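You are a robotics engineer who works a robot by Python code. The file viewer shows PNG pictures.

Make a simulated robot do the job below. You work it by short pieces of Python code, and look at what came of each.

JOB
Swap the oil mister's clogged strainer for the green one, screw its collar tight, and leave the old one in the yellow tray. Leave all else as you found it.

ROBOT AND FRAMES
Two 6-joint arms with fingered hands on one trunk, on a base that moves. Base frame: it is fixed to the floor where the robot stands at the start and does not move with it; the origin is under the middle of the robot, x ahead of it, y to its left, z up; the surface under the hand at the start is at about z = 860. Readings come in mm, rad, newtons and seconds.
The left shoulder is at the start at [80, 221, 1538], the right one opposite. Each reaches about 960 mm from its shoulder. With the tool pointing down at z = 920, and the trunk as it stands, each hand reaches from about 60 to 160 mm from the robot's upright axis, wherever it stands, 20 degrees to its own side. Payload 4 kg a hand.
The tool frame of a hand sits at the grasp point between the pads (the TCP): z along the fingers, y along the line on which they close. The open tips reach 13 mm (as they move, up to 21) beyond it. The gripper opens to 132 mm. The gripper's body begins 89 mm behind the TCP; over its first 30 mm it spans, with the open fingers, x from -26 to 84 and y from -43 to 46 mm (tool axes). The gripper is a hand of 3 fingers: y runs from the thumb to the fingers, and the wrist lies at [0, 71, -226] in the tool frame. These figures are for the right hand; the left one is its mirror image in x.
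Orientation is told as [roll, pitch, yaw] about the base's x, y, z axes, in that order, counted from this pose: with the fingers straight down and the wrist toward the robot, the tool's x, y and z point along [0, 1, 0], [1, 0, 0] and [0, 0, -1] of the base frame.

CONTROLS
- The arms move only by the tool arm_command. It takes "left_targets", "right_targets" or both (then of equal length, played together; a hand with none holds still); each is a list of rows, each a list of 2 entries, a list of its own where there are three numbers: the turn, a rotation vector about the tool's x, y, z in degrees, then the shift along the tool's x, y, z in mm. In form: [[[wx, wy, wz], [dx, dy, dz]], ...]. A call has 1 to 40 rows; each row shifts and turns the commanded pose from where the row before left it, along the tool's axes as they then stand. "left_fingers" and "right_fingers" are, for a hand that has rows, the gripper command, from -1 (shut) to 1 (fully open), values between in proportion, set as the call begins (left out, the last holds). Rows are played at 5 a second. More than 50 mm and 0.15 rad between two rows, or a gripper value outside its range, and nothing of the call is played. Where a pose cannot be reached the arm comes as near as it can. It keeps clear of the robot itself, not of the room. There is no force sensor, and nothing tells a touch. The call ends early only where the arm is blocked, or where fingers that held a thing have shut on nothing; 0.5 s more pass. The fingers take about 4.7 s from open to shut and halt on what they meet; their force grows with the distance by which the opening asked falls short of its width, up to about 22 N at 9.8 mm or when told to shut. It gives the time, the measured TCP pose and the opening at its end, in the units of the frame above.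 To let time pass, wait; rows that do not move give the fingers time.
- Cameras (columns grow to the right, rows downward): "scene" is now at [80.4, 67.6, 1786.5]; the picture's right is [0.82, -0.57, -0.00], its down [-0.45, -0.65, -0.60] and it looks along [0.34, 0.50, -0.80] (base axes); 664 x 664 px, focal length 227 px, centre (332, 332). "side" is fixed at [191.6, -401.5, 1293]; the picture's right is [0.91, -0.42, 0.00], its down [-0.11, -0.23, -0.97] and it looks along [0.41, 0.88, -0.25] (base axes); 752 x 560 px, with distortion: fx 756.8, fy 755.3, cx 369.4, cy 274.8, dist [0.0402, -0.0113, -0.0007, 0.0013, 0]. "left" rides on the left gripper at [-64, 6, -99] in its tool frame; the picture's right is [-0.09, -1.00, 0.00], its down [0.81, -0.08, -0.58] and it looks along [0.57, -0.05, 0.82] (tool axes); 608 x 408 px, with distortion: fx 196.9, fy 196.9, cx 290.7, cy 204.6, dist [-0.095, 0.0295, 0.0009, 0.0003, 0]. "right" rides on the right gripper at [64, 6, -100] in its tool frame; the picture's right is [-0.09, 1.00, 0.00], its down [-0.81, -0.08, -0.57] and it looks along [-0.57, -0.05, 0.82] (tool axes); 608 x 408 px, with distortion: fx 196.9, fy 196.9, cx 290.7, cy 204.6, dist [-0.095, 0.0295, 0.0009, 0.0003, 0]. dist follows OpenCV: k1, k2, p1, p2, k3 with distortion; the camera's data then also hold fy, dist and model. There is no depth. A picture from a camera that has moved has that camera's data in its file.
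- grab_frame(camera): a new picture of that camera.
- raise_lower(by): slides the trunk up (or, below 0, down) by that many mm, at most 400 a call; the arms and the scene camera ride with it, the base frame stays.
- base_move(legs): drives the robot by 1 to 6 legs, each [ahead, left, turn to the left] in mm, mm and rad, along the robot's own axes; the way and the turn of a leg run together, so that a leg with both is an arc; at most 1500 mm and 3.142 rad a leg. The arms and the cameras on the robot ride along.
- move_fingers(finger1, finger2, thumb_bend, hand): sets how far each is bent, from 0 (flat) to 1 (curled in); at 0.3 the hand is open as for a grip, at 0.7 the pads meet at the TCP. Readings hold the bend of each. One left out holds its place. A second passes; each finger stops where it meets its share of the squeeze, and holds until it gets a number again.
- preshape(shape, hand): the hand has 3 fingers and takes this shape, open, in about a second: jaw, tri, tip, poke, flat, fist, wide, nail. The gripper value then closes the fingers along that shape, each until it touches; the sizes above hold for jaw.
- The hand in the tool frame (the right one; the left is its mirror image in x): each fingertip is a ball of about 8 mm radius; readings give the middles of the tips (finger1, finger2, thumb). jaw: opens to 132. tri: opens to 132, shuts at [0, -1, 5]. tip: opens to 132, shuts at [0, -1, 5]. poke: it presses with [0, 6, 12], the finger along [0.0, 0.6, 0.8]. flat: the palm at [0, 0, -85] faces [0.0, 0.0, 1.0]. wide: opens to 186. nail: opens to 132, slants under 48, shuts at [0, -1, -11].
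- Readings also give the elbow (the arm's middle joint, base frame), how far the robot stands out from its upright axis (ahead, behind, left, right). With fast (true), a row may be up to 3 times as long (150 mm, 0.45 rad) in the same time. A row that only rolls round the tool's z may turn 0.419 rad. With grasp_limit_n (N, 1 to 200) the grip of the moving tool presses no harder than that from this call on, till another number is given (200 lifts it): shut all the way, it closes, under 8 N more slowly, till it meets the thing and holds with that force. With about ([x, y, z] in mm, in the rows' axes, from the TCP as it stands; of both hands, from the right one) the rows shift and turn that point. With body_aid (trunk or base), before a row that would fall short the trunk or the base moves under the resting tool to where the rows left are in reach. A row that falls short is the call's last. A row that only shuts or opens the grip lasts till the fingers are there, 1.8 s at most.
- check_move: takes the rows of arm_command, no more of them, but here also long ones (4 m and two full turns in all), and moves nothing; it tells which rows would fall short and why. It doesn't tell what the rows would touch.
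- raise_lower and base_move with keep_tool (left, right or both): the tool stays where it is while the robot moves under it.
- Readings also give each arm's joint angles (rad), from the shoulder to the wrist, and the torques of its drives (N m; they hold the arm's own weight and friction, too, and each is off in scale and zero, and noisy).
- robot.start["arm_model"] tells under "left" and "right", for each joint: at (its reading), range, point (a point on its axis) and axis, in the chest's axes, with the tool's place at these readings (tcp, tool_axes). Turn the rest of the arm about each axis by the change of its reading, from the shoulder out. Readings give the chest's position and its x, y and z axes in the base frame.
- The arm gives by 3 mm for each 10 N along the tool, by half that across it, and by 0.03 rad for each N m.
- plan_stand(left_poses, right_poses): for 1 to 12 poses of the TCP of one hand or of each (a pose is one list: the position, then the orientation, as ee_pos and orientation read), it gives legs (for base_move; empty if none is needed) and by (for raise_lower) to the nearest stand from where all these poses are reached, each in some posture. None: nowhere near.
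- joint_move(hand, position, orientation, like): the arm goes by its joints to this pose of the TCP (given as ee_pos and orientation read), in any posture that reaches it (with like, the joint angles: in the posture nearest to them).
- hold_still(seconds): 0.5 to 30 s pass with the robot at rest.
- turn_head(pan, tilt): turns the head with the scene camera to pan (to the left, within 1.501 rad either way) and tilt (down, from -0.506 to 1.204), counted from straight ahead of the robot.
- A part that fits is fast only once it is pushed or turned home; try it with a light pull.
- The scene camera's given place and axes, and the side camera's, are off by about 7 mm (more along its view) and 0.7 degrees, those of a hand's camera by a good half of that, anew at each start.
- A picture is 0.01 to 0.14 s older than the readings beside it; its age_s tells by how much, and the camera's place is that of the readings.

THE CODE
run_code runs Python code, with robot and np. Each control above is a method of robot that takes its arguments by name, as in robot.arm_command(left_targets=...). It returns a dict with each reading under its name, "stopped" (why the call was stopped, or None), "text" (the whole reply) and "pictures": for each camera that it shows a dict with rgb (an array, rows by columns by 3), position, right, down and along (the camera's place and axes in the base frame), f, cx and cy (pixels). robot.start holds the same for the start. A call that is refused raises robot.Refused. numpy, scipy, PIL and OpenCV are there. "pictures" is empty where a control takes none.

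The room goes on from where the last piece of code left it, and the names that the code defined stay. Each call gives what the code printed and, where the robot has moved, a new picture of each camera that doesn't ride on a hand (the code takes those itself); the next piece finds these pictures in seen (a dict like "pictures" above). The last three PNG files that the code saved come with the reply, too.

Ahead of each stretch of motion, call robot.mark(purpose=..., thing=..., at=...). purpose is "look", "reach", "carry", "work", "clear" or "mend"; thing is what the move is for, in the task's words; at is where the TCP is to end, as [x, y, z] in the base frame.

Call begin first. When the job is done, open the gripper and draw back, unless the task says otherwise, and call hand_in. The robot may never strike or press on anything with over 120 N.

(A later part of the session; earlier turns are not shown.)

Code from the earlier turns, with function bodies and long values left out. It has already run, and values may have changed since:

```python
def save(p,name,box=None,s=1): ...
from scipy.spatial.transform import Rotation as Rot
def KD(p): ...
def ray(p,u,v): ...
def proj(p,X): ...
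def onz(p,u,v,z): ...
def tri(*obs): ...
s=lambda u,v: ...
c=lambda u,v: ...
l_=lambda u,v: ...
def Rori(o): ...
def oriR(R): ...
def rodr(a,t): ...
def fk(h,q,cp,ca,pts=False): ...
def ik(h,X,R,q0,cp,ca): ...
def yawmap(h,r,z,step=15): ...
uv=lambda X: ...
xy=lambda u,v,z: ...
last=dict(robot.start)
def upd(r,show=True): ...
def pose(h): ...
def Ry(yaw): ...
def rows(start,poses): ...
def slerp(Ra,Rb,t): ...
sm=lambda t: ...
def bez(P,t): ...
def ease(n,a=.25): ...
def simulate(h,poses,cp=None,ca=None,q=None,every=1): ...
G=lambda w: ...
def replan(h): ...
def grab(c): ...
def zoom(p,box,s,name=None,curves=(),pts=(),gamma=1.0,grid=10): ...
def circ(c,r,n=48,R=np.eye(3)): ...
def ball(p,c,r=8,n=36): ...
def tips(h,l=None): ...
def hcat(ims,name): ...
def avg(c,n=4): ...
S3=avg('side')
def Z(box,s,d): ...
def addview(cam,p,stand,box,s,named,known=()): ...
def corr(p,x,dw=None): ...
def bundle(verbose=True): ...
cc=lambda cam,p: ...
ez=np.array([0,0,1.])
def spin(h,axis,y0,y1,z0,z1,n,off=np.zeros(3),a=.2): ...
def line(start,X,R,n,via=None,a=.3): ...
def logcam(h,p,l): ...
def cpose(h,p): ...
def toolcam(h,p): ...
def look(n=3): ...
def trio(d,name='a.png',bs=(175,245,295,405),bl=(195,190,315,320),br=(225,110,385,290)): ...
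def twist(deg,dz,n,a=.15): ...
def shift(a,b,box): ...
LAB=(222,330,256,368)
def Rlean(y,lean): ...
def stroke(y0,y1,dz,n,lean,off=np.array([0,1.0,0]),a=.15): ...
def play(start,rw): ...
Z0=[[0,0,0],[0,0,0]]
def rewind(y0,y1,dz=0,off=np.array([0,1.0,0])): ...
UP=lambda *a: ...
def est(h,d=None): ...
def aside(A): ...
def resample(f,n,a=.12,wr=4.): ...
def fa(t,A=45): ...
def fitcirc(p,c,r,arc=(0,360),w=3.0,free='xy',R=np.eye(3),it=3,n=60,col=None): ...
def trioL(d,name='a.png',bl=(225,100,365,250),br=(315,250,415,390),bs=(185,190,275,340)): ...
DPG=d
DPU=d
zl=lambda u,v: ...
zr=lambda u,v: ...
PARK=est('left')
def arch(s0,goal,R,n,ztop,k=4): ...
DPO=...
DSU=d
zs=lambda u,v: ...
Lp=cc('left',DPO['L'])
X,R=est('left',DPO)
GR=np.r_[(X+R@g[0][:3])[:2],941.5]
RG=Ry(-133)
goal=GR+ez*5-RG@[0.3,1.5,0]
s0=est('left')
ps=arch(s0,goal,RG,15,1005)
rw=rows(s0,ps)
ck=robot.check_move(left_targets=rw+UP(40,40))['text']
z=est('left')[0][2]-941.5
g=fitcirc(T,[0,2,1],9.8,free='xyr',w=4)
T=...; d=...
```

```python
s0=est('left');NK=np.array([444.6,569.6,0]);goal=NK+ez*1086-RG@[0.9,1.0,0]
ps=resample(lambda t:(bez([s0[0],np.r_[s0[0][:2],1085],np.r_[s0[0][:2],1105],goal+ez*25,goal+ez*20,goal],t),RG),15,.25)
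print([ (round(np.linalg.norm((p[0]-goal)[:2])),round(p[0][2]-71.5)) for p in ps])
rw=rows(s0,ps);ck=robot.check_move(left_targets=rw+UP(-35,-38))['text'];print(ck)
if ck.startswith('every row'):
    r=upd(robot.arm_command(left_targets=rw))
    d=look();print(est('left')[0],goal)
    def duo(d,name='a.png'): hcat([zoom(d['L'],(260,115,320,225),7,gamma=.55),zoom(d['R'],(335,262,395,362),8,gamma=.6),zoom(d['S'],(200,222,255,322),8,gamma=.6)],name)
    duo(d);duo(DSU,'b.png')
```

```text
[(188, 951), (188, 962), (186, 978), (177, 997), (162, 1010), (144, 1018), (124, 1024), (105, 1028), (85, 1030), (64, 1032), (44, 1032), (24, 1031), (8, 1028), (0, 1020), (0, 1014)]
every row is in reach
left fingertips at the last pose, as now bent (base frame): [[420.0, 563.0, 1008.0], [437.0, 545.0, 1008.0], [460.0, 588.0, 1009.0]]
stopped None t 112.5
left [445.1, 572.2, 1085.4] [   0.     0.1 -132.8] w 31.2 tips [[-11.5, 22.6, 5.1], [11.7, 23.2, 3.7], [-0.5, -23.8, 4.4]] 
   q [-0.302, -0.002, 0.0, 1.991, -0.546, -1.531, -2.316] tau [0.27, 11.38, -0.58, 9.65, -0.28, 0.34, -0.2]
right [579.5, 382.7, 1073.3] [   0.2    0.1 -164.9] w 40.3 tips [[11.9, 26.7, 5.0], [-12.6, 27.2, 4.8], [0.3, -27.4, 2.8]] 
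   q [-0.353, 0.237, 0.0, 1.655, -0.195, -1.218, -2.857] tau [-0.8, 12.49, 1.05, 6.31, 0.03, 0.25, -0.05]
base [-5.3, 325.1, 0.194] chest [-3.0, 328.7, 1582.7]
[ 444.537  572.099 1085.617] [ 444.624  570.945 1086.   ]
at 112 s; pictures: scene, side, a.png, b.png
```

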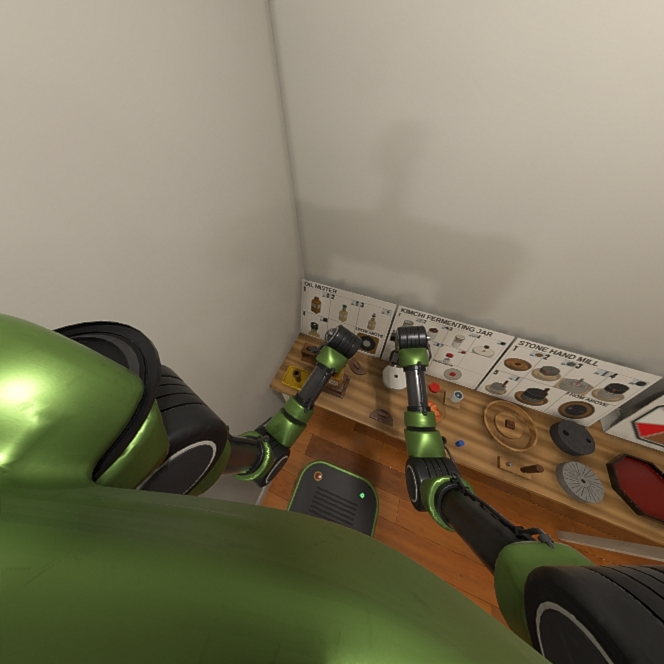

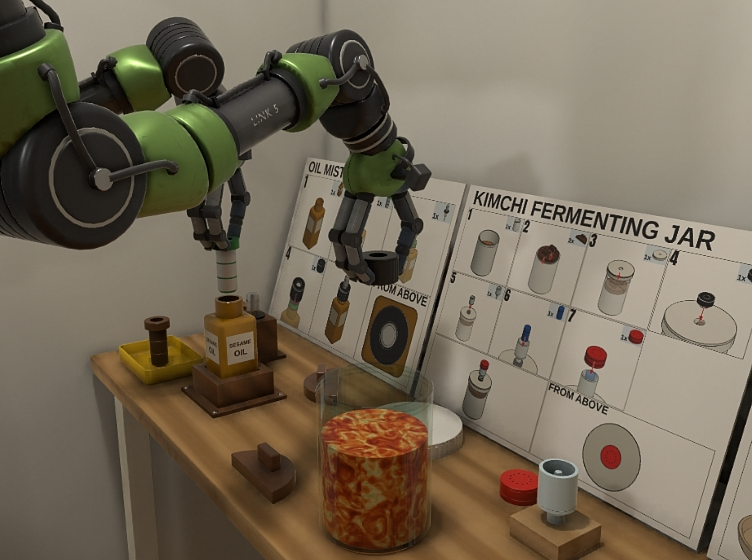

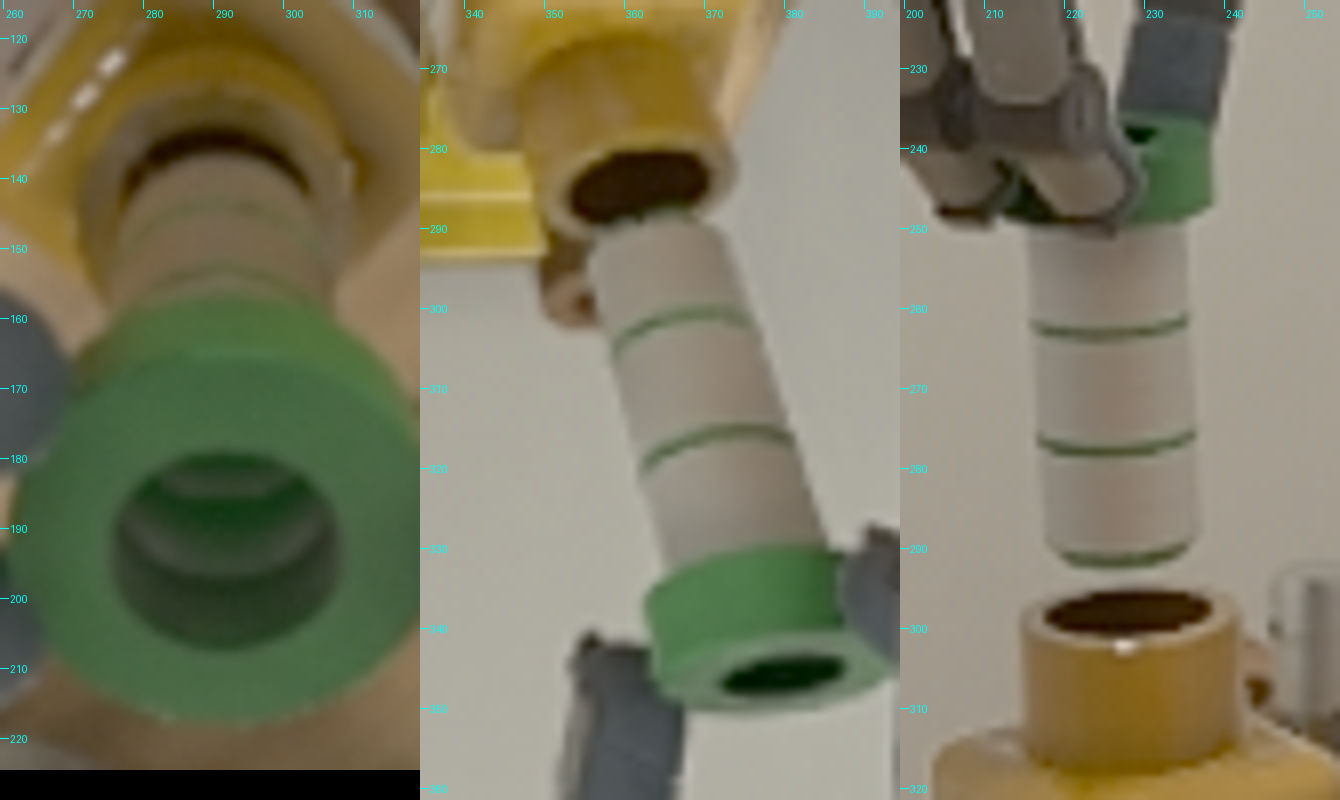

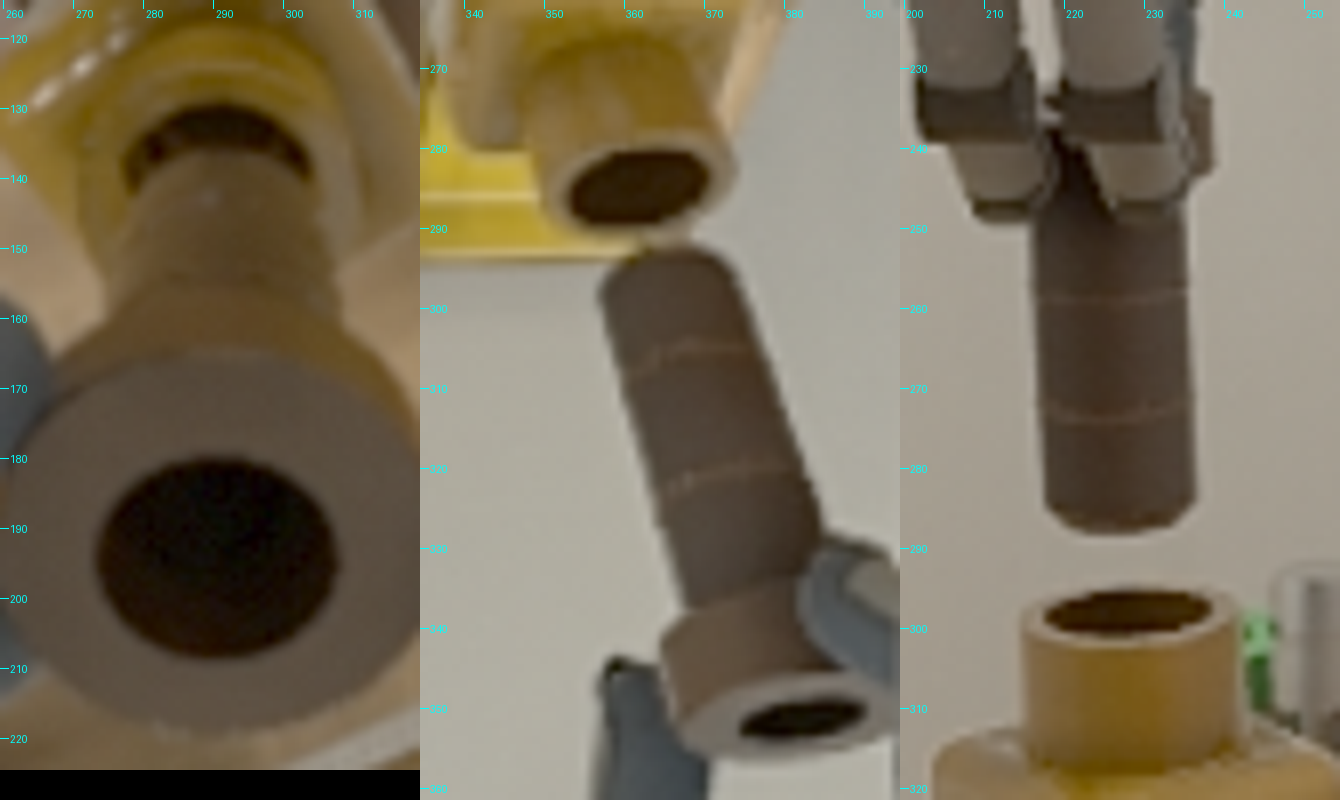

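```python
rw=UP(-4,-5,-5,-5,-5);rw[0][1][:2]=(RG.T@[0.4,0,0])[:2].tolist()
r=upd(robot.arm_command(left_targets=rw),False)
d=look();g=fitcirc(toolcam('left',d['L']),[1,1.4,1],9.8,free='xyr')[0];ls=shift(S3,d['S'],LAB);print(est('left')[0],g,ls,last['left_joint torques']);duo(d,'b.png')
if r['stopped'] is None and abs(g[0]-1.13)<.5 and abs(g[1]-1.3)<.8 and est('left')[0][2]<1063:
    r=upd(robot.arm_command(left_targets=UP(-6,-9,-9,-9,-6,-4,-2.5,-1.2)))
    d=look();g=fitcirc(toolcam('left',d['L']),[1,1.4,1],9.8,free='xyr')[0];ls=shift(S3,d['S'],LAB);print(est('left')[0],g,ls);duo(d)
```

```text
[ 445.647  571.666 1061.5  ] [1.034 0.615 1.    9.749] [ 0.48 -0.15  0.95] [0.19, 10.81, -0.26, 9.43, -0.48, 0.32, -0.1]
stopped None t 116.0
left [444.0, 569.8, 1015.8] [  -0.1    0.1 -132.8] w 31.2 tips [[-11.5, 22.6, 5.1], [11.7, 23.2, 3.7], [-0.5, -23.8, 4.4]] 
   q [-0.305, -0.037, 0.0, 1.824, -0.56, -1.358, -2.206] tau [0.89, 10.21, -0.58, 9.71, -0.46, 0.28, -0.11]
right [579.5, 382.7, 1073.2] [   0.1    0.1 -164.9] w 40.3 tips [[11.9, 26.7, 5.0], [-12.6, 27.2, 4.8], [0.3, -27.4, 2.8]] 
   q [-0.353, 0.237, 0.0, 1.655, -0.195, -1.218, -2.857] tau [-0.45, 12.37, 1.5, 5.82, 0.02, 0.41, -0.15]
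base [-5.3, 325.1, 0.194] chest [-3.0, 328.7, 1582.7]
[ 444.892  570.463 1016.242] [1.071 0.589 1.    9.777] [ 0.52 -0.11  0.95]
at 116 s; pictures: scene, side, b.png, a.png
```

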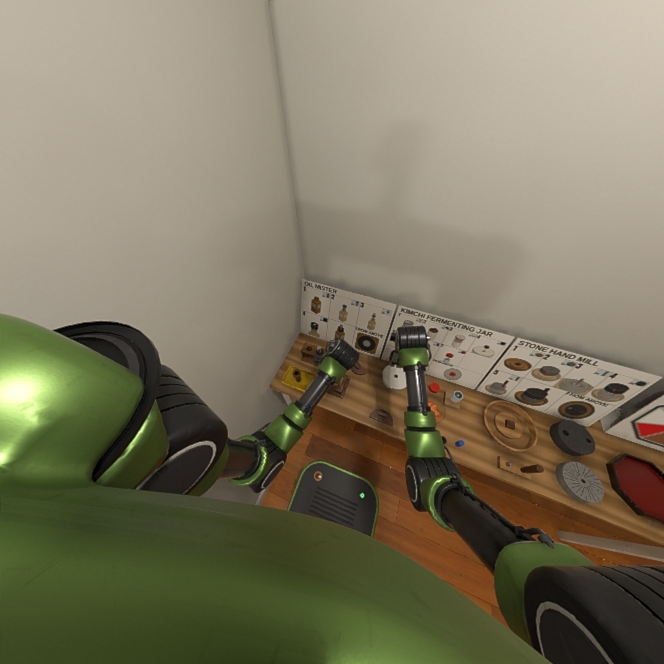

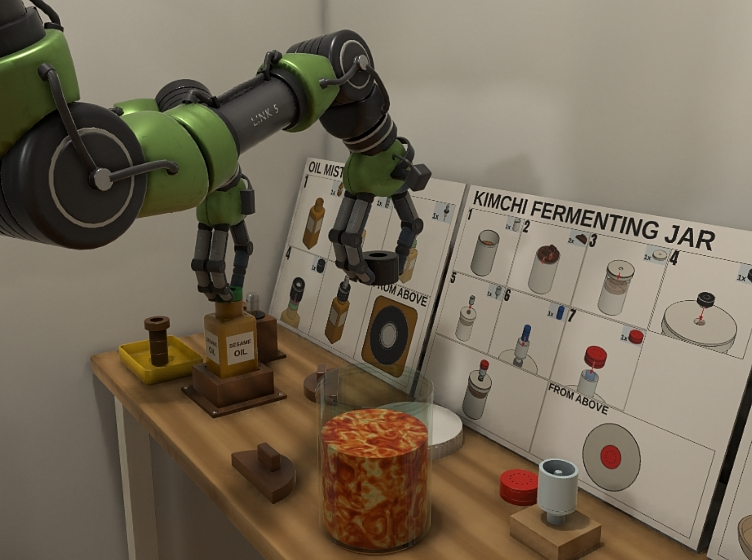

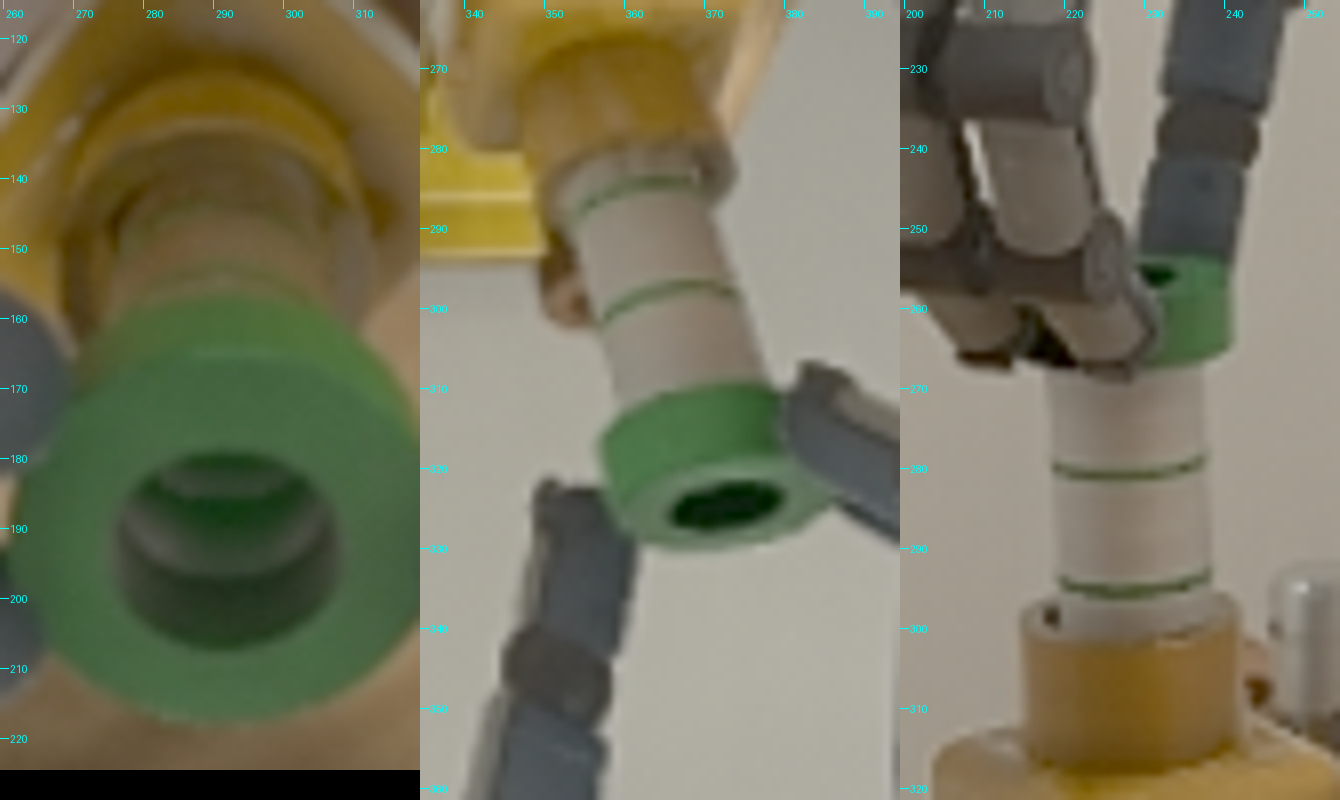

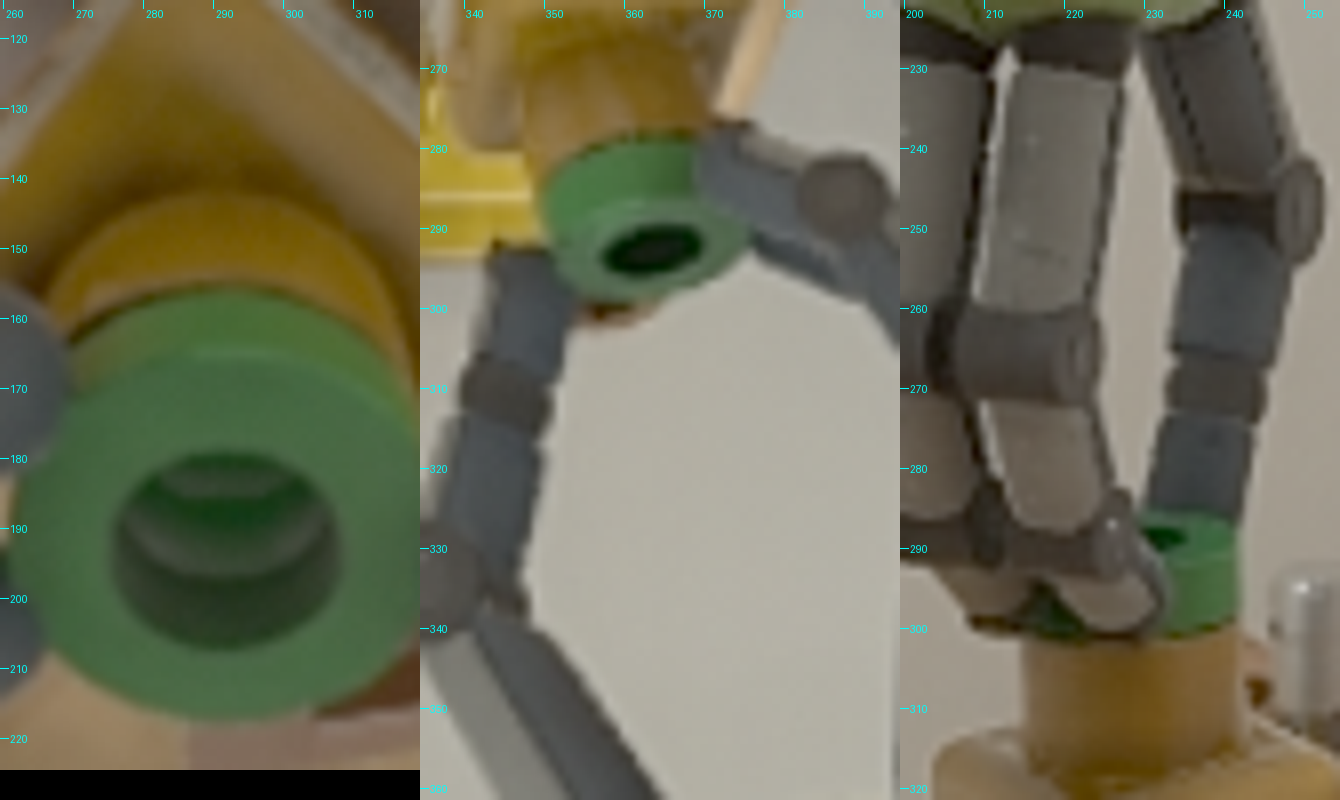

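```python
robot.mark(purpose='work',thing="green strainer",at=[445,570,1014])
r=upd(robot.arm_command(left_targets=UP(-1.3,-1.1)),False)
d=look();print(est('left')[0],fitcirc(toolcam('left',d['L']),[1,1.4,1],9.8,free='xyr')[0],last['left_joint torques'])
robot.mark(purpose='clear',thing="green strainer",at=[445,570,1050])
r=upd(robot.arm_command(left_targets=[Z0],left_fingers=G(46)),False);print(last['left_width'])
d=look();duo(d,'b.png');s0=est('left');print(s0[0],fitcirc(toolcam('left',d['L']),[1,1.4,0],9.8,free='xyr')[0])
X,R=est('left',DPO);X=(X+PARK[0])/2;PP=X+R@[0.9,3.7,0];PP[2]=0
goal=PP+ez*955.5-RG@[0.5,3.6,0]
ps=arch(s0,goal,RG,15,1058);print([ (round(np.linalg.norm((p[0]-goal)[:2])),round(p[0][2])) for p in ps])
rw=rows(s0,ps);ck=robot.check_move(left_targets=rw)['text'];print(ck)
if ck.startswith('every row') and last['left_width']>42:
    robot.mark(purpose='reach',thing="oil mister's pump",at=goal.round().tolist())
    r=upd(robot.arm_command(left_targets=rw))
    d=look();print(est('left')[0],goal);trioL(d,br=(280,240,380,380),bs=(195,220,285,370));T=toolcam('left',d['L'])
    z=est('left')[0][2]-932.0;print(fitcirc(T,[0,4,z],18,(70,290),free='xy'),fitcirc(T,[1,4,z-35],8.3,(0,360),free='xyr'))
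```

```text
[ 446.264  571.486 1014.897] [1.323 1.157 1.    9.839] [0.77, 9.11, -0.02, 8.54, -0.17, 0.24, -0.17]
45.1
[ 446.204  570.835 1012.97 ] [1.861 0.943 0.    9.936]
[(148, 1019), (147, 1029), (139, 1043), (121, 1051), (101, 1053), (81, 1054), (61, 1052), (42, 1048), (24, 1040), (10, 1027), (3, 1008), (1, 988), (0, 972), (0, 961), (0, 956)]
every row is in reach
left fingertips at the last pose, as now bent (base frame): [[487.0, 687.0, 951.0], [505.0, 671.0, 951.0], [538.0, 724.0, 952.0]]
stopped None t 121.7
left [516.0, 701.4, 956.2] [   0.1    0.1 -133.3] w 45.8 tips [[-12.2, 31.6, 4.6], [12.1, 29.5, 4.7], [0.2, -31.4, 4.1]] 
   q [0.012, 0.171, 0.0, 1.405, -0.449, -1.018, -2.402] tau [0.59, 15.76, -0.43, 9.46, -0.39, 0.35, -0.13]
right [579.4, 382.9, 1073.2] [   0.2    0.1 -164.9] w 40.3 tips [[11.9, 26.7, 5.0], [-12.6, 27.2, 4.8], [0.3, -27.4, 2.8]] 
   q [-0.354, 0.236, 0.0, 1.656, -0.195, -1.22, -2.857] tau [0.11, 12.85, 1.59, 6.32, -0.03, 0.25, 0.02]
base [-5.3, 325.1, 0.194] chest [-2.5, 329.2, 1582.7]
[515.893 701.997 956.47 ] [516.824 700.53  955.5  ]
(array([ 0.934,  3.887, 24.47 , 18.   ]), 0.5017945566451607) (array([  2.991,   4.114, -10.53 ,   8.223]), 0.14989093846966445)
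at 122 s; pictures: scene, side, b.png, a.png
```

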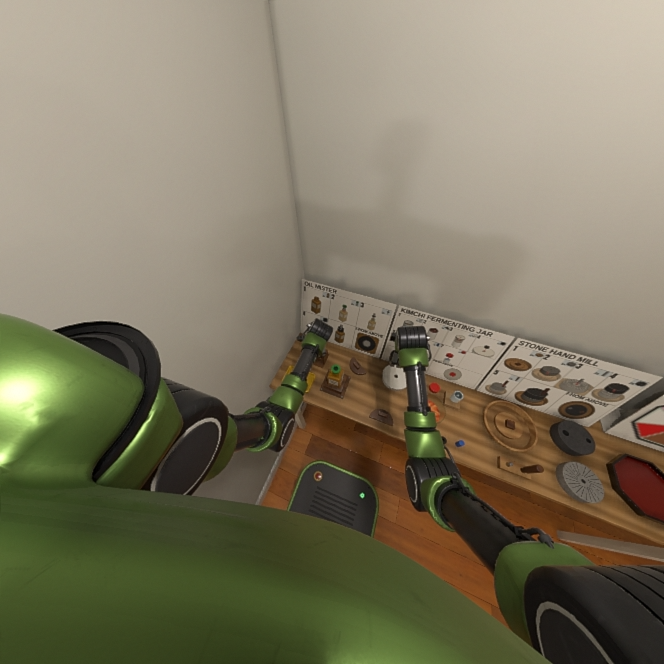

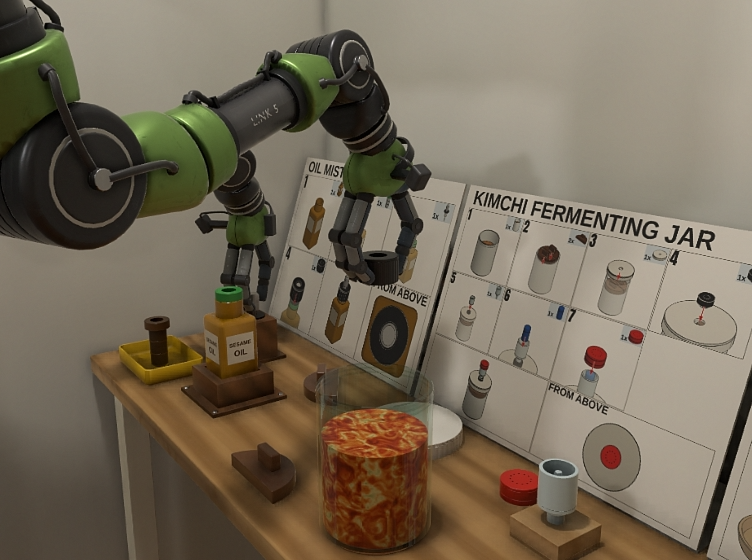

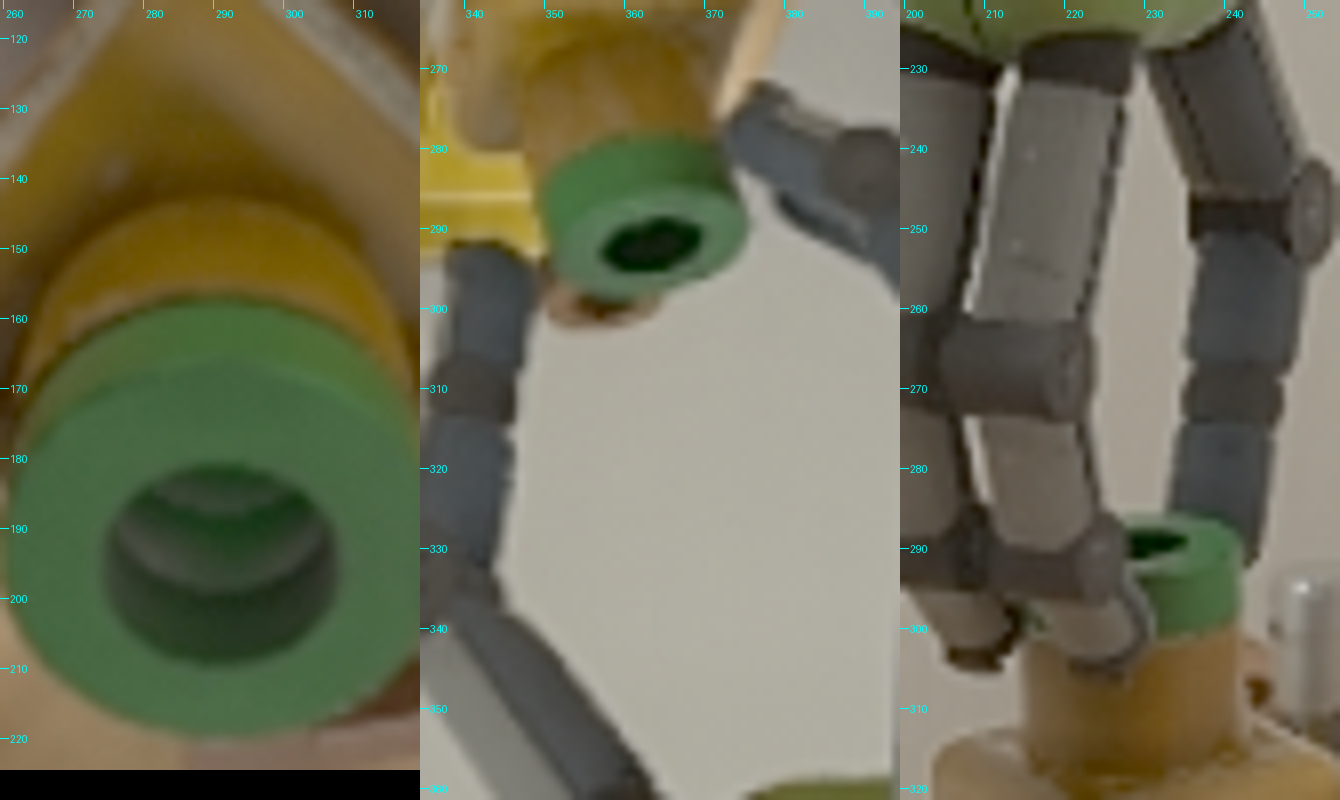

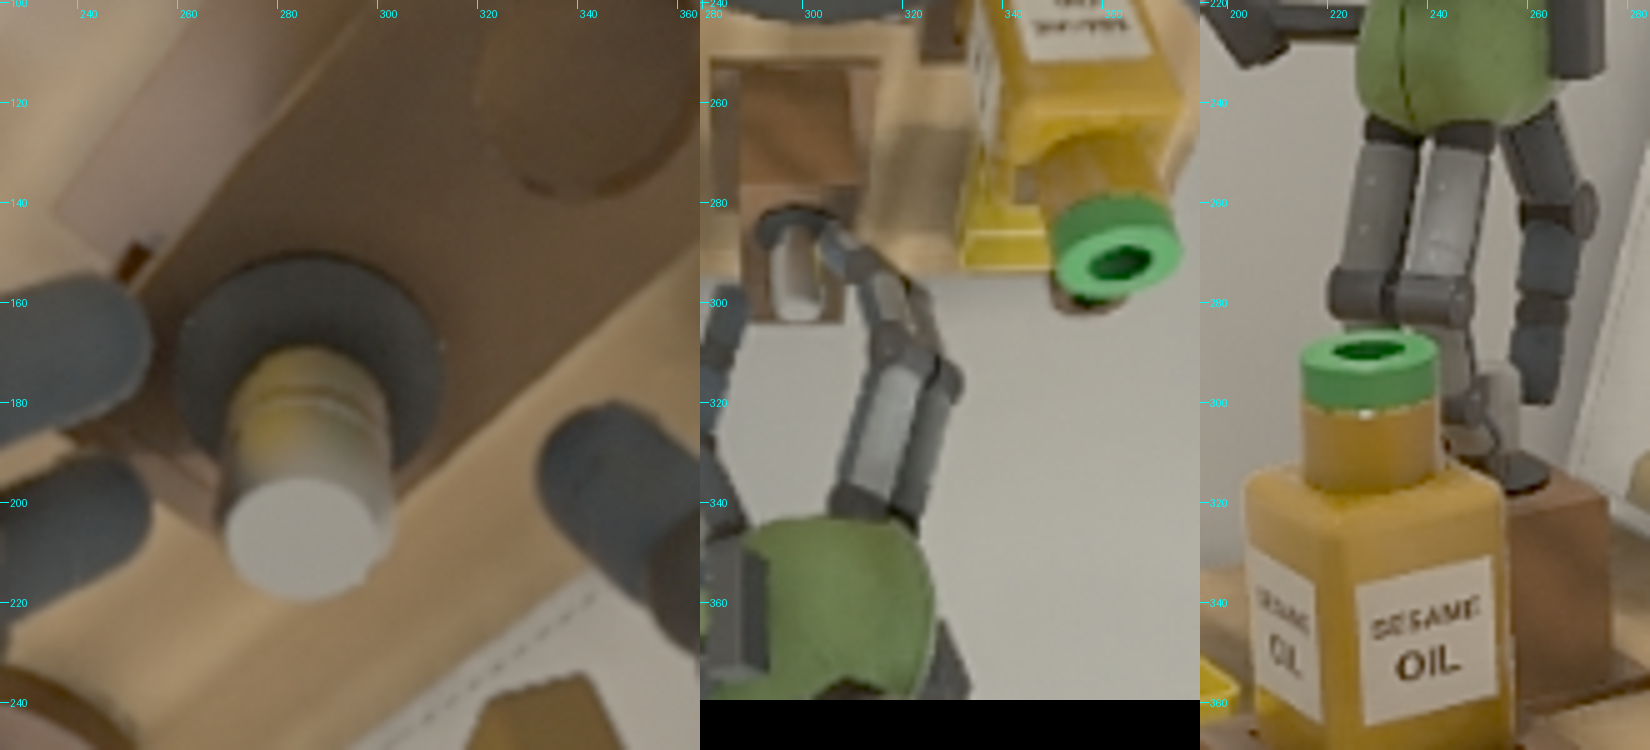

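```python
r=upd(robot.arm_command(left_targets=[[[0,0,0],[1.6,0.3,0.7]],Z0,Z0,Z0,Z0,Z0],left_fingers=-1,grasp_limit_n=9))
d=look();T=toolcam('left',d['L']);hd=fitcirc(T,[1,4,-11],8.3,(0,360),free='xyr');print(est('left')[0],fitcirc(T,[0,4,23.9],18,(100,260),free='xy'),hd)
s0=est('left');goal=NK+ez*1110-RG@[0.2,3.6,0]
p1=[(s0[0]+ez*k,s0[1]) for k in np.cumsum([3,6,10,14,16,17])];A=p1[-1][0]
ps=p1+[(bez([A,np.r_[A[:2],1105],np.r_[A[:2],1130],goal+ez*25,goal+ez*18,goal],t),slerp(s0[1],RG,t)) for t in [.05,.11,.19,.28,.38,.47,.55,.62,.69,.76,.83,.9,.96,1]]
print([ (round(np.linalg.norm((p[0]-goal)[:2])),round(p[0][2]-85)) for p in ps])
rw=rows(s0,ps);ck=robot.check_move(left_targets=rw)['text'];print(ck)
if ck.startswith('every row') and 9<last['left_width']<15:
    robot.mark(purpose='carry',thing="oil mister's pump",at=(goal-ez*70).round().tolist())
    r=upd(robot.arm_command(left_targets=rw))
    d=look();print(est('left')[0],goal);T=toolcam('left',d['L']);print(fitcirc(T,[0,4,23.9],18,(100,260),free='xy'),fitcirc(T,[1,4,-11],8.3,(0,360),free='xyr'))
duo(d);duo(DPU,'b.png')
```

```text
stopped None t 123.5
left [517.2, 699.0, 954.8] [   0.1    0.1 -133.3] w 11.5 tips [[-11.8, 14.1, 5.0], [12.3, 16.5, 5.9], [-0.4, -13.6, 4.0]] 
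   q [0.009, 0.173, 0.0, 1.398, -0.452, -1.016, -2.396] tau [0.53, 16.33, -0.45, 9.3, -0.33, 0.33, -0.11]
right [579.4, 382.9, 1073.2] [   0.2    0.1 -164.9] w 40.3 tips [[11.9, 26.7, 5.0], [-12.6, 27.2, 4.8], [0.3, -27.4, 2.8]] 
   q [-0.354, 0.236, 0.0, 1.656, -0.195, -1.22, -2.857] tau [-0.21, 13.8, 2.14, 6.6, 0.17, 0.36, 0.07]
base [-5.3, 325.1, 0.194] chest [-2.6, 329.1, 1582.7]
[516.924 698.872 955.098] (array([-0.134,  3.275, 23.9  , 18.   ]), 0.39350007429008815) (array([  1.981,   2.638, -11.   ,   8.322]), 0.08165992268660527)
[(145, 873), (145, 879), (145, 889), (145, 903), (145, 919), (145, 936), (144, 956), (143, 976), (137, 997), (125, 1015), (104, 1029), (80, 1037), (59, 1040), (41, 1042), (26, 1042), (13, 1040), (5, 1037), (1, 1033), (0, 1028), (0, 1025)]
every row is in reach
left fingertips at the last pose, as now bent (base frame): [[429.0, 571.0, 1105.0], [445.0, 553.0, 1105.0], [457.0, 583.0, 1106.0]]
stopped None t 128.0
left [448.5, 574.9, 1109.7] [   0.     0.1 -132.8] w 12.3 tips [[-12.9, 13.4, 4.6], [12.3, 16.5, 5.9], [0.5, -13.3, 3.5]] 
   q [-0.295, 0.03, 0.0, 2.033, -0.541, -1.59, -2.36] tau [0.39, 11.6, -0.6, 8.85, -0.48, 0.27, -0.11]
right [579.5, 382.7, 1073.2] [   0.2    0.1 -164.9] w 40.3 tips [[11.9, 26.7, 5.0], [-12.6, 27.2, 4.8], [0.3, -27.4, 2.8]] 
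   q [-0.353, 0.237, 0.0, 1.655, -0.195, -1.218, -2.857] tau [0.11, 12.12, 1.19, 6.2, 0.03, 0.25, 0.01]
base [-5.3, 325.1, 0.194] chest [-2.9, 328.7, 1582.7]
[ 448.132  573.918 1110.152] [ 446.909  572.369 1110.   ]
(array([ 0.927,  2.999, 23.9  , 18.   ]), 0.17217150131629294) (array([  2.305,   3.81 , -11.   ,   8.515]), 0.14736418052768724)
at 128 s; pictures: scene, side, a.png, b.png
```

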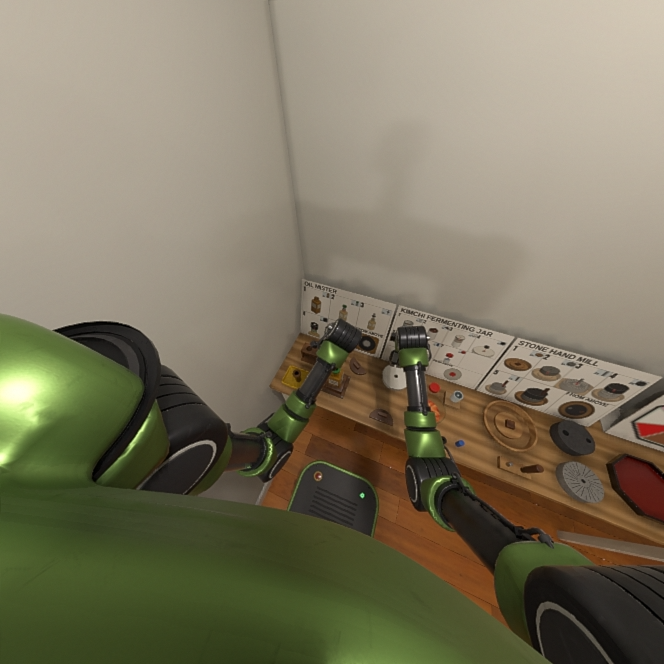

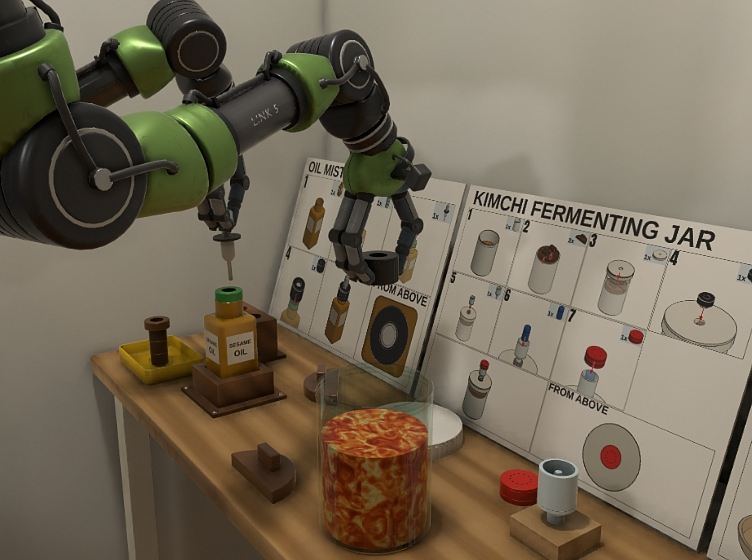

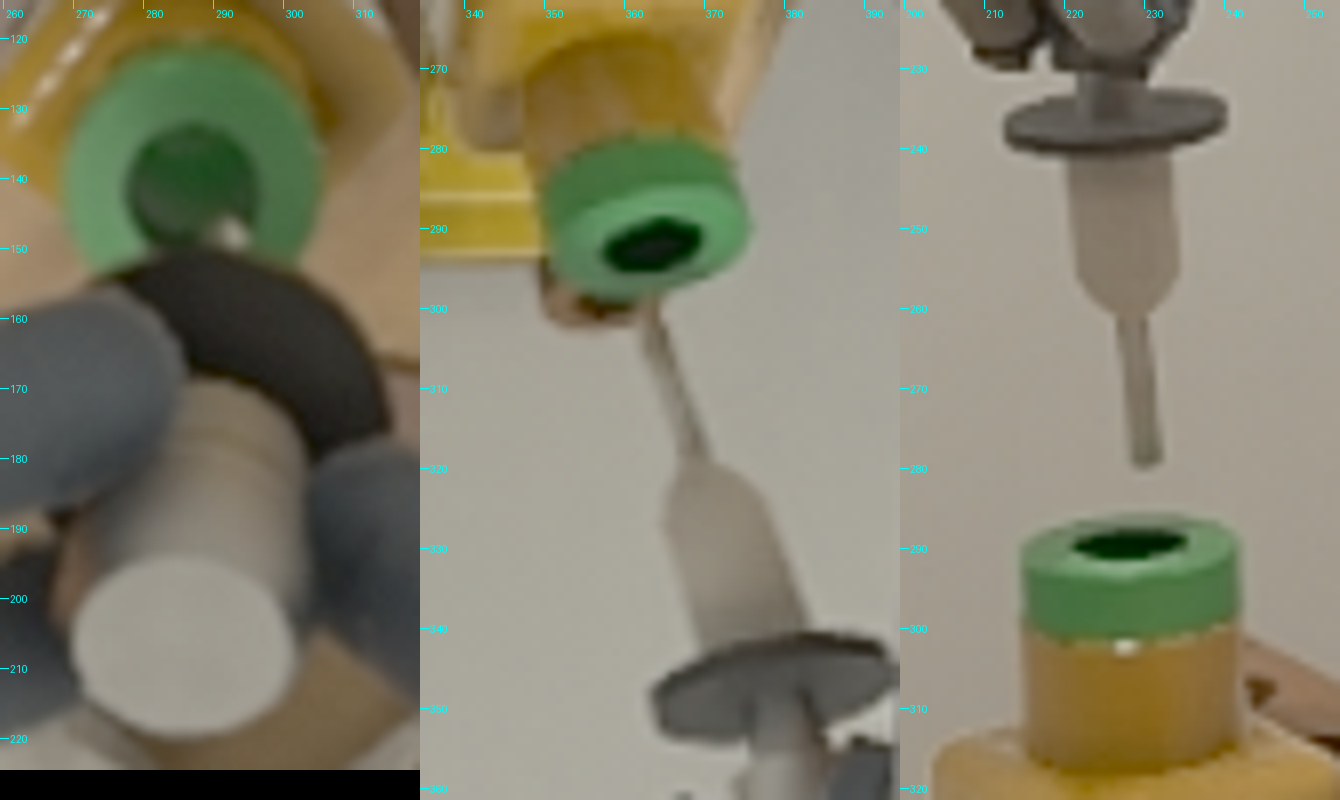

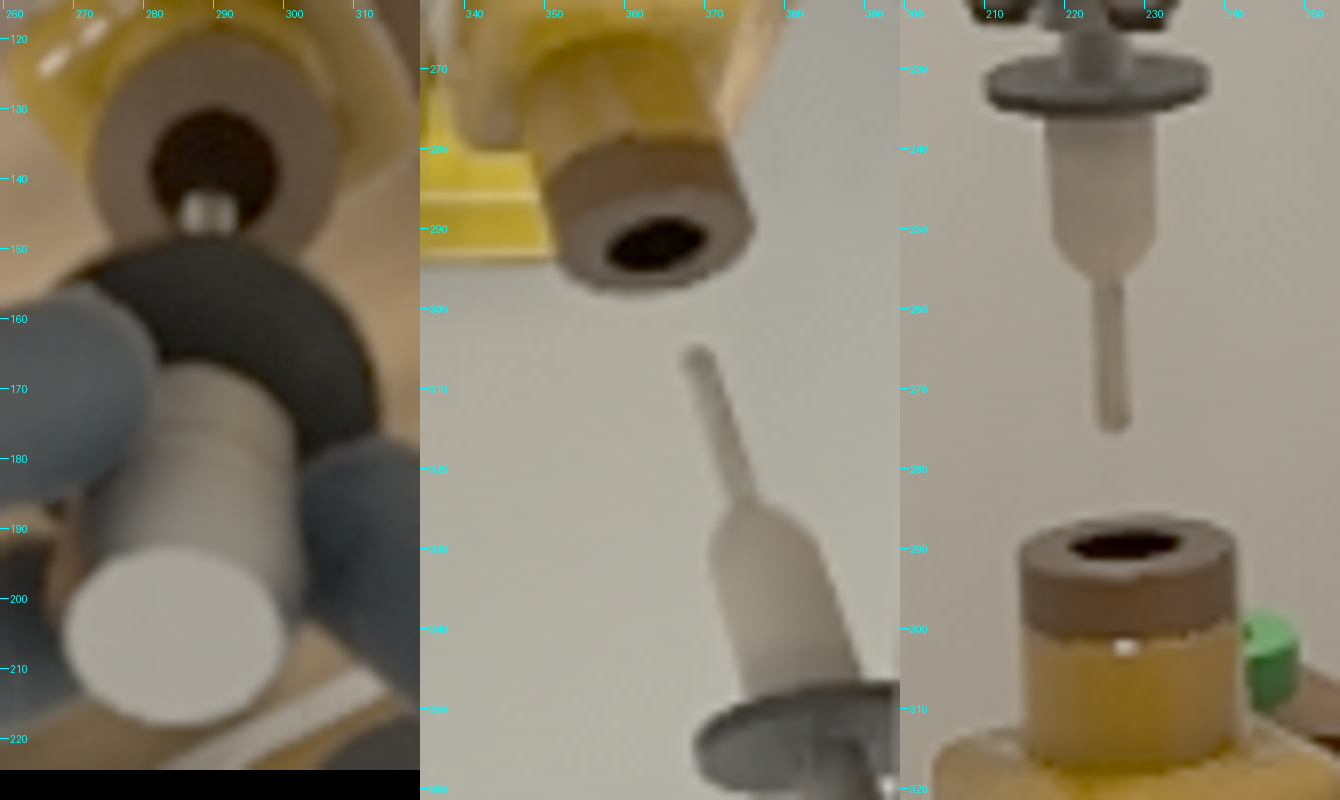

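```python
def dz3(d,l=None,r=None,s=None):
    o=[]
    if l:o.append((cc('left',d['L']),260+l[0]/7-.5,115+l[1]/7-.5))
    if r:o.append((cc('right',d['R']),335+(r[0]-420)/8-.5,262+r[1]/8-.5))
    if s:o.append((cc('side',d['S']),200+(s[0]-900)/8-.5,222+s[1]/8-.5))
    return tri(*o)
tp=dz3(d,None,(649,305),(1146,463));jn=dz3(d,None,(698,462),(1132,316));fl=dz3(d,None,(777,686),(1116,122));bo=dz3(d,None,(652,245),(1130,545))
print(tp,jn,fl,bo,sep='\n')
X,R=est('left');T=toolcam('left',d['L'])
tt=onz(T,260+232/7-.5,115+233/7-.5,83);bt=onz(T,260+193/7-.5,115+190/7-.5,X[2]-1014)
print('left cam: tip',tt,'bore',bt,'diff base',R@(tt-bt))
print('tool',[R.T@(k[0]-bo[0])+bt for k in(tp,jn,fl)])
print('ref',dz3(DPU,None,(698,355),(1113,427)),dz3(DPU,None,(746,503),(1107,280)),dz3(DPU,None,(656,244),(1125,545)))
```

```text
(array([ 449.163,  570.488, 1026.728]), [0.5, 0.5])
(array([ 448.01 ,  571.631, 1052.924]), [0.4, 0.4])
(array([ 446.652,  570.224, 1086.598]), [0.5, 0.5])
(array([ 445.261,  570.175, 1013.806]), [0.5, 0.5])
left cam: tip [ 2.119 -0.362 83.   ] bore [ 0.955  5.205 96.152] diff base [ 4.623  3.281 13.16 ]
tool [array([ 3.606,  2.306, 83.234]), array([ 1.983,  2.212, 57.038]), array([ 1.943,  4.119, 23.362])]
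ref (array([ 443.213,  569.485, 1034.955]), [0.6, 0.6]) (array([ 443.329,  568.623, 1060.428]), [0.6, 0.6]) (array([ 444.43 ,  569.973, 1013.814]), [0.3, 0.3])
at 128 s; pictures: none, as the robot has not moved
```

```python
s0=est('left');pv=np.array([1.3,2.1,42]);Rn=s0[1]@Rot.from_rotvec(np.radians([-2.7,-0.4,0])).as_matrix()
P0_=s0[0]+s0[1]@pv;lat=s0[1]@[-0.4,2.7,0];lat[2]=0
ps=[]
for k,dzz in zip((.5,1,1,1,1,1),np.cumsum([3,6,8,9,7,4])):
    Rk=slerp(s0[1],Rn,k);ps.append((P0_+lat*k-ez*dzz-Rk@pv,Rk))
r=upd(robot.arm_command(left_targets=rows(s0,ps)))
d=look();duo(d);X,R=est('left');T=toolcam('left',d['L']);print(X,fitcirc(T,[1,3,23.9],18,(100,260),free='xy'),fitcirc(T,[2,4,-11],8.3,(0,360),free='xyr'))
```

```text
stopped None t 129.7
left [446.5, 573.0, 1073.2] [  -0.1   -2.5 -132.8] w 11.6 tips [[-12.9, 13.4, 4.6], [12.3, 16.5, 5.9], [-0.9, -13.2, 4.2]] 
   q [-0.279, 0.016, 0.0, 1.943, -0.504, -1.524, -2.321] tau [0.69, 11.71, -0.6, 9.51, -0.24, 0.29, -0.13]
right [579.4, 382.7, 1073.2] [   0.1    0.1 -164.9] w 40.3 tips [[11.9, 26.7, 5.0], [-12.6, 27.2, 4.8], [0.3, -27.4, 2.8]] 
   q [-0.353, 0.237, 0.0, 1.655, -0.195, -1.218, -2.857] tau [-0.83, 13.55, 1.16, 7.04, -0.02, 0.3, 0.15]
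base [-5.3, 325.1, 0.194] chest [-2.9, 328.7, 1582.7]
[ 446.921  573.552 1073.041] (array([ 1.392,  2.246, 23.9  , 18.   ]), 0.24438249257167577) (array([  2.424,   3.76 , -11.   ,   8.431]), 0.14375896041306732)
at 130 s; pictures: scene, side, a.png
```

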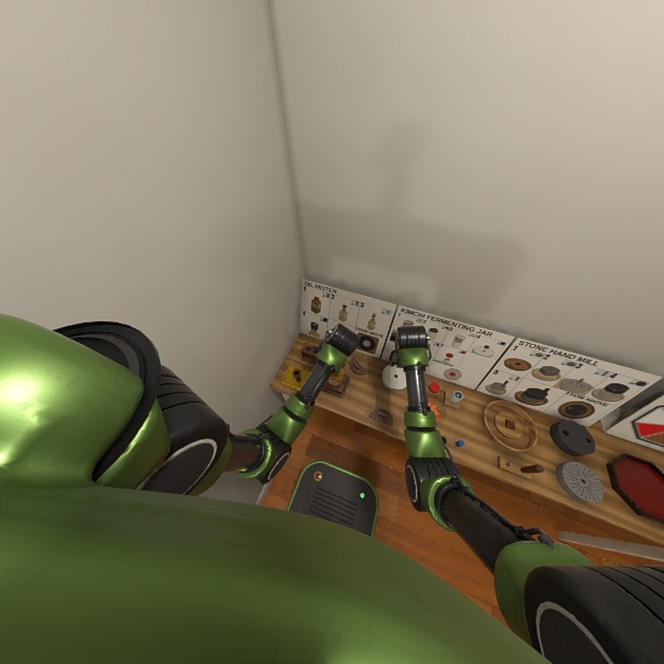

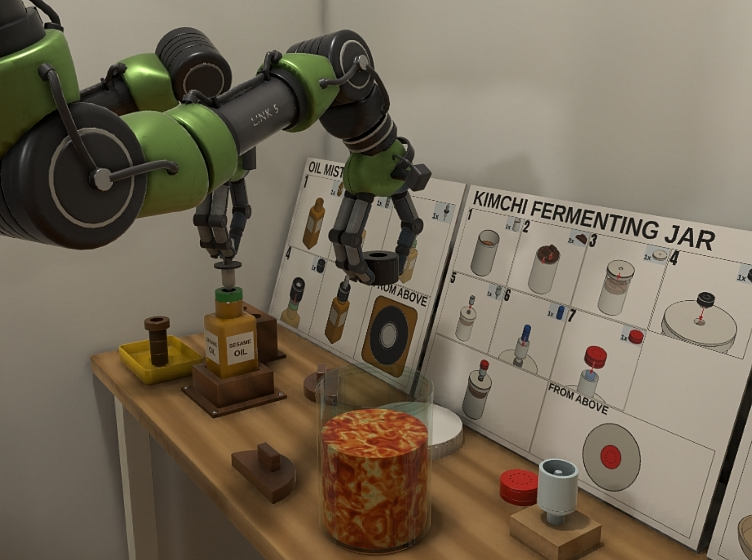

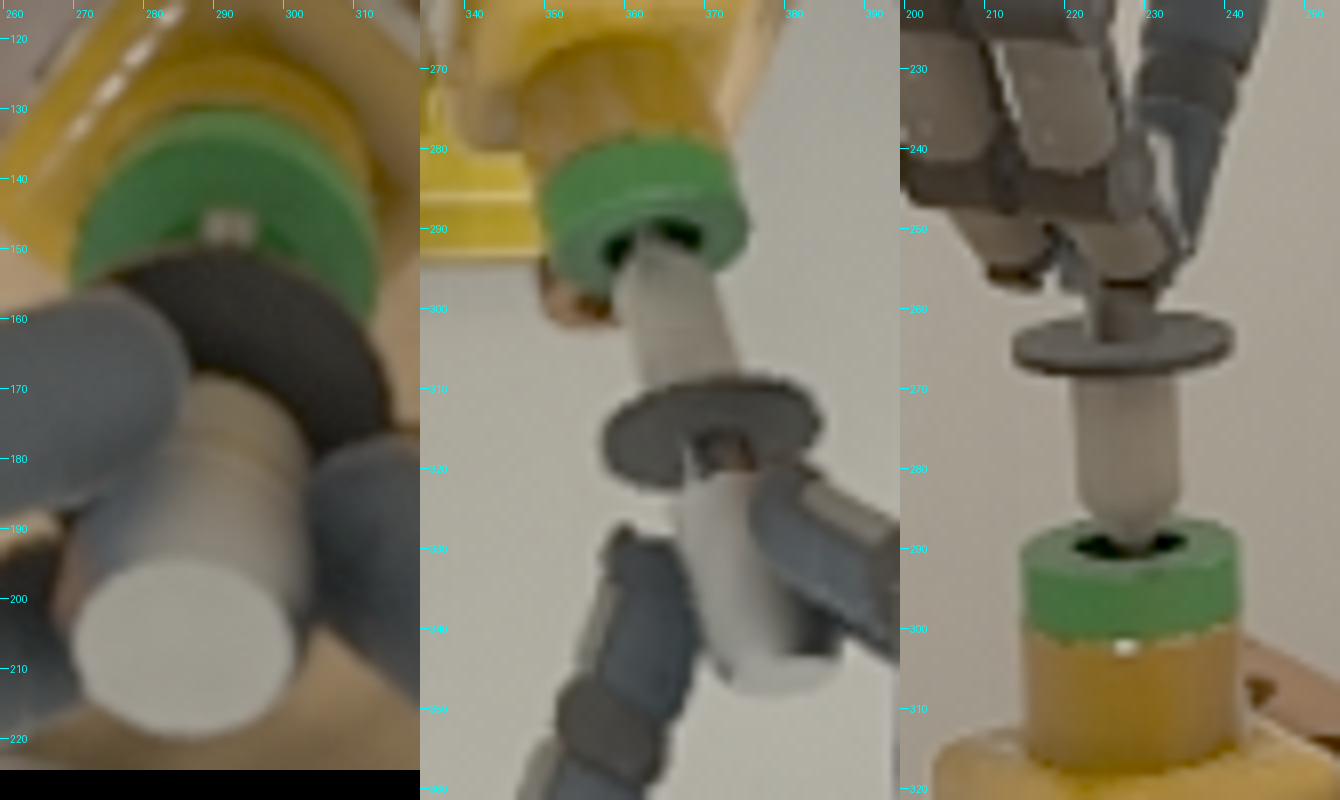

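```python
s0=est('left')
r=upd(robot.arm_command(left_targets=rows(s0,[(s0[0]-ez*k,s0[1]) for k in np.cumsum([3,4,5,6,6,5,3,1.7,1])])))
d=look();duo(d);duo(DPG,'b.png');X,R=est('left');T=toolcam('left',d['L']);print(X,fitcirc(T,[1,3,23.9],18,(100,260),free='xy'),fitcirc(T,[2,4,-11],8.3,(0,360),free='xyr'),shift(S3,d['S'],LAB))
```

```text
stopped None t 131.9
left [447.0, 572.4, 1039.1] [  -0.1   -2.5 -132.8] w 11.3 tips [[-12.9, 13.4, 4.6], [12.3, 15.4, 5.2], [-0.9, -13.2, 4.2]] 
   q [-0.279, -0.005, 0.0, 1.868, -0.51, -1.44, -2.274] tau [0.03, 10.59, -0.18, 9.54, -0.36, 0.07, -0.08]
right [579.4, 382.7, 1073.3] [   0.1    0.1 -164.9] w 40.4 tips [[11.9, 26.7, 5.0], [-12.6, 27.2, 4.8], [0.3, -27.4, 2.8]] 
   q [-0.353, 0.237, 0.0, 1.655, -0.195, -1.218, -2.857] tau [0.33, 12.32, 0.71, 6.17, 0.04, 0.19, 0.08]
base [-5.3, 325.1, 0.194] chest [-3.0, 328.7, 1582.7]
[ 446.849  572.101 1039.195] (array([ 0.669,  2.359, 23.9  , 18.   ]), 0.2851415973162201) (array([  2.525,   3.712, -11.   ,   8.404]), 0.15504778898907184) [ 0.5  -0.13  0.95]
at 132 s; pictures: scene, side, a.png, b.png
```

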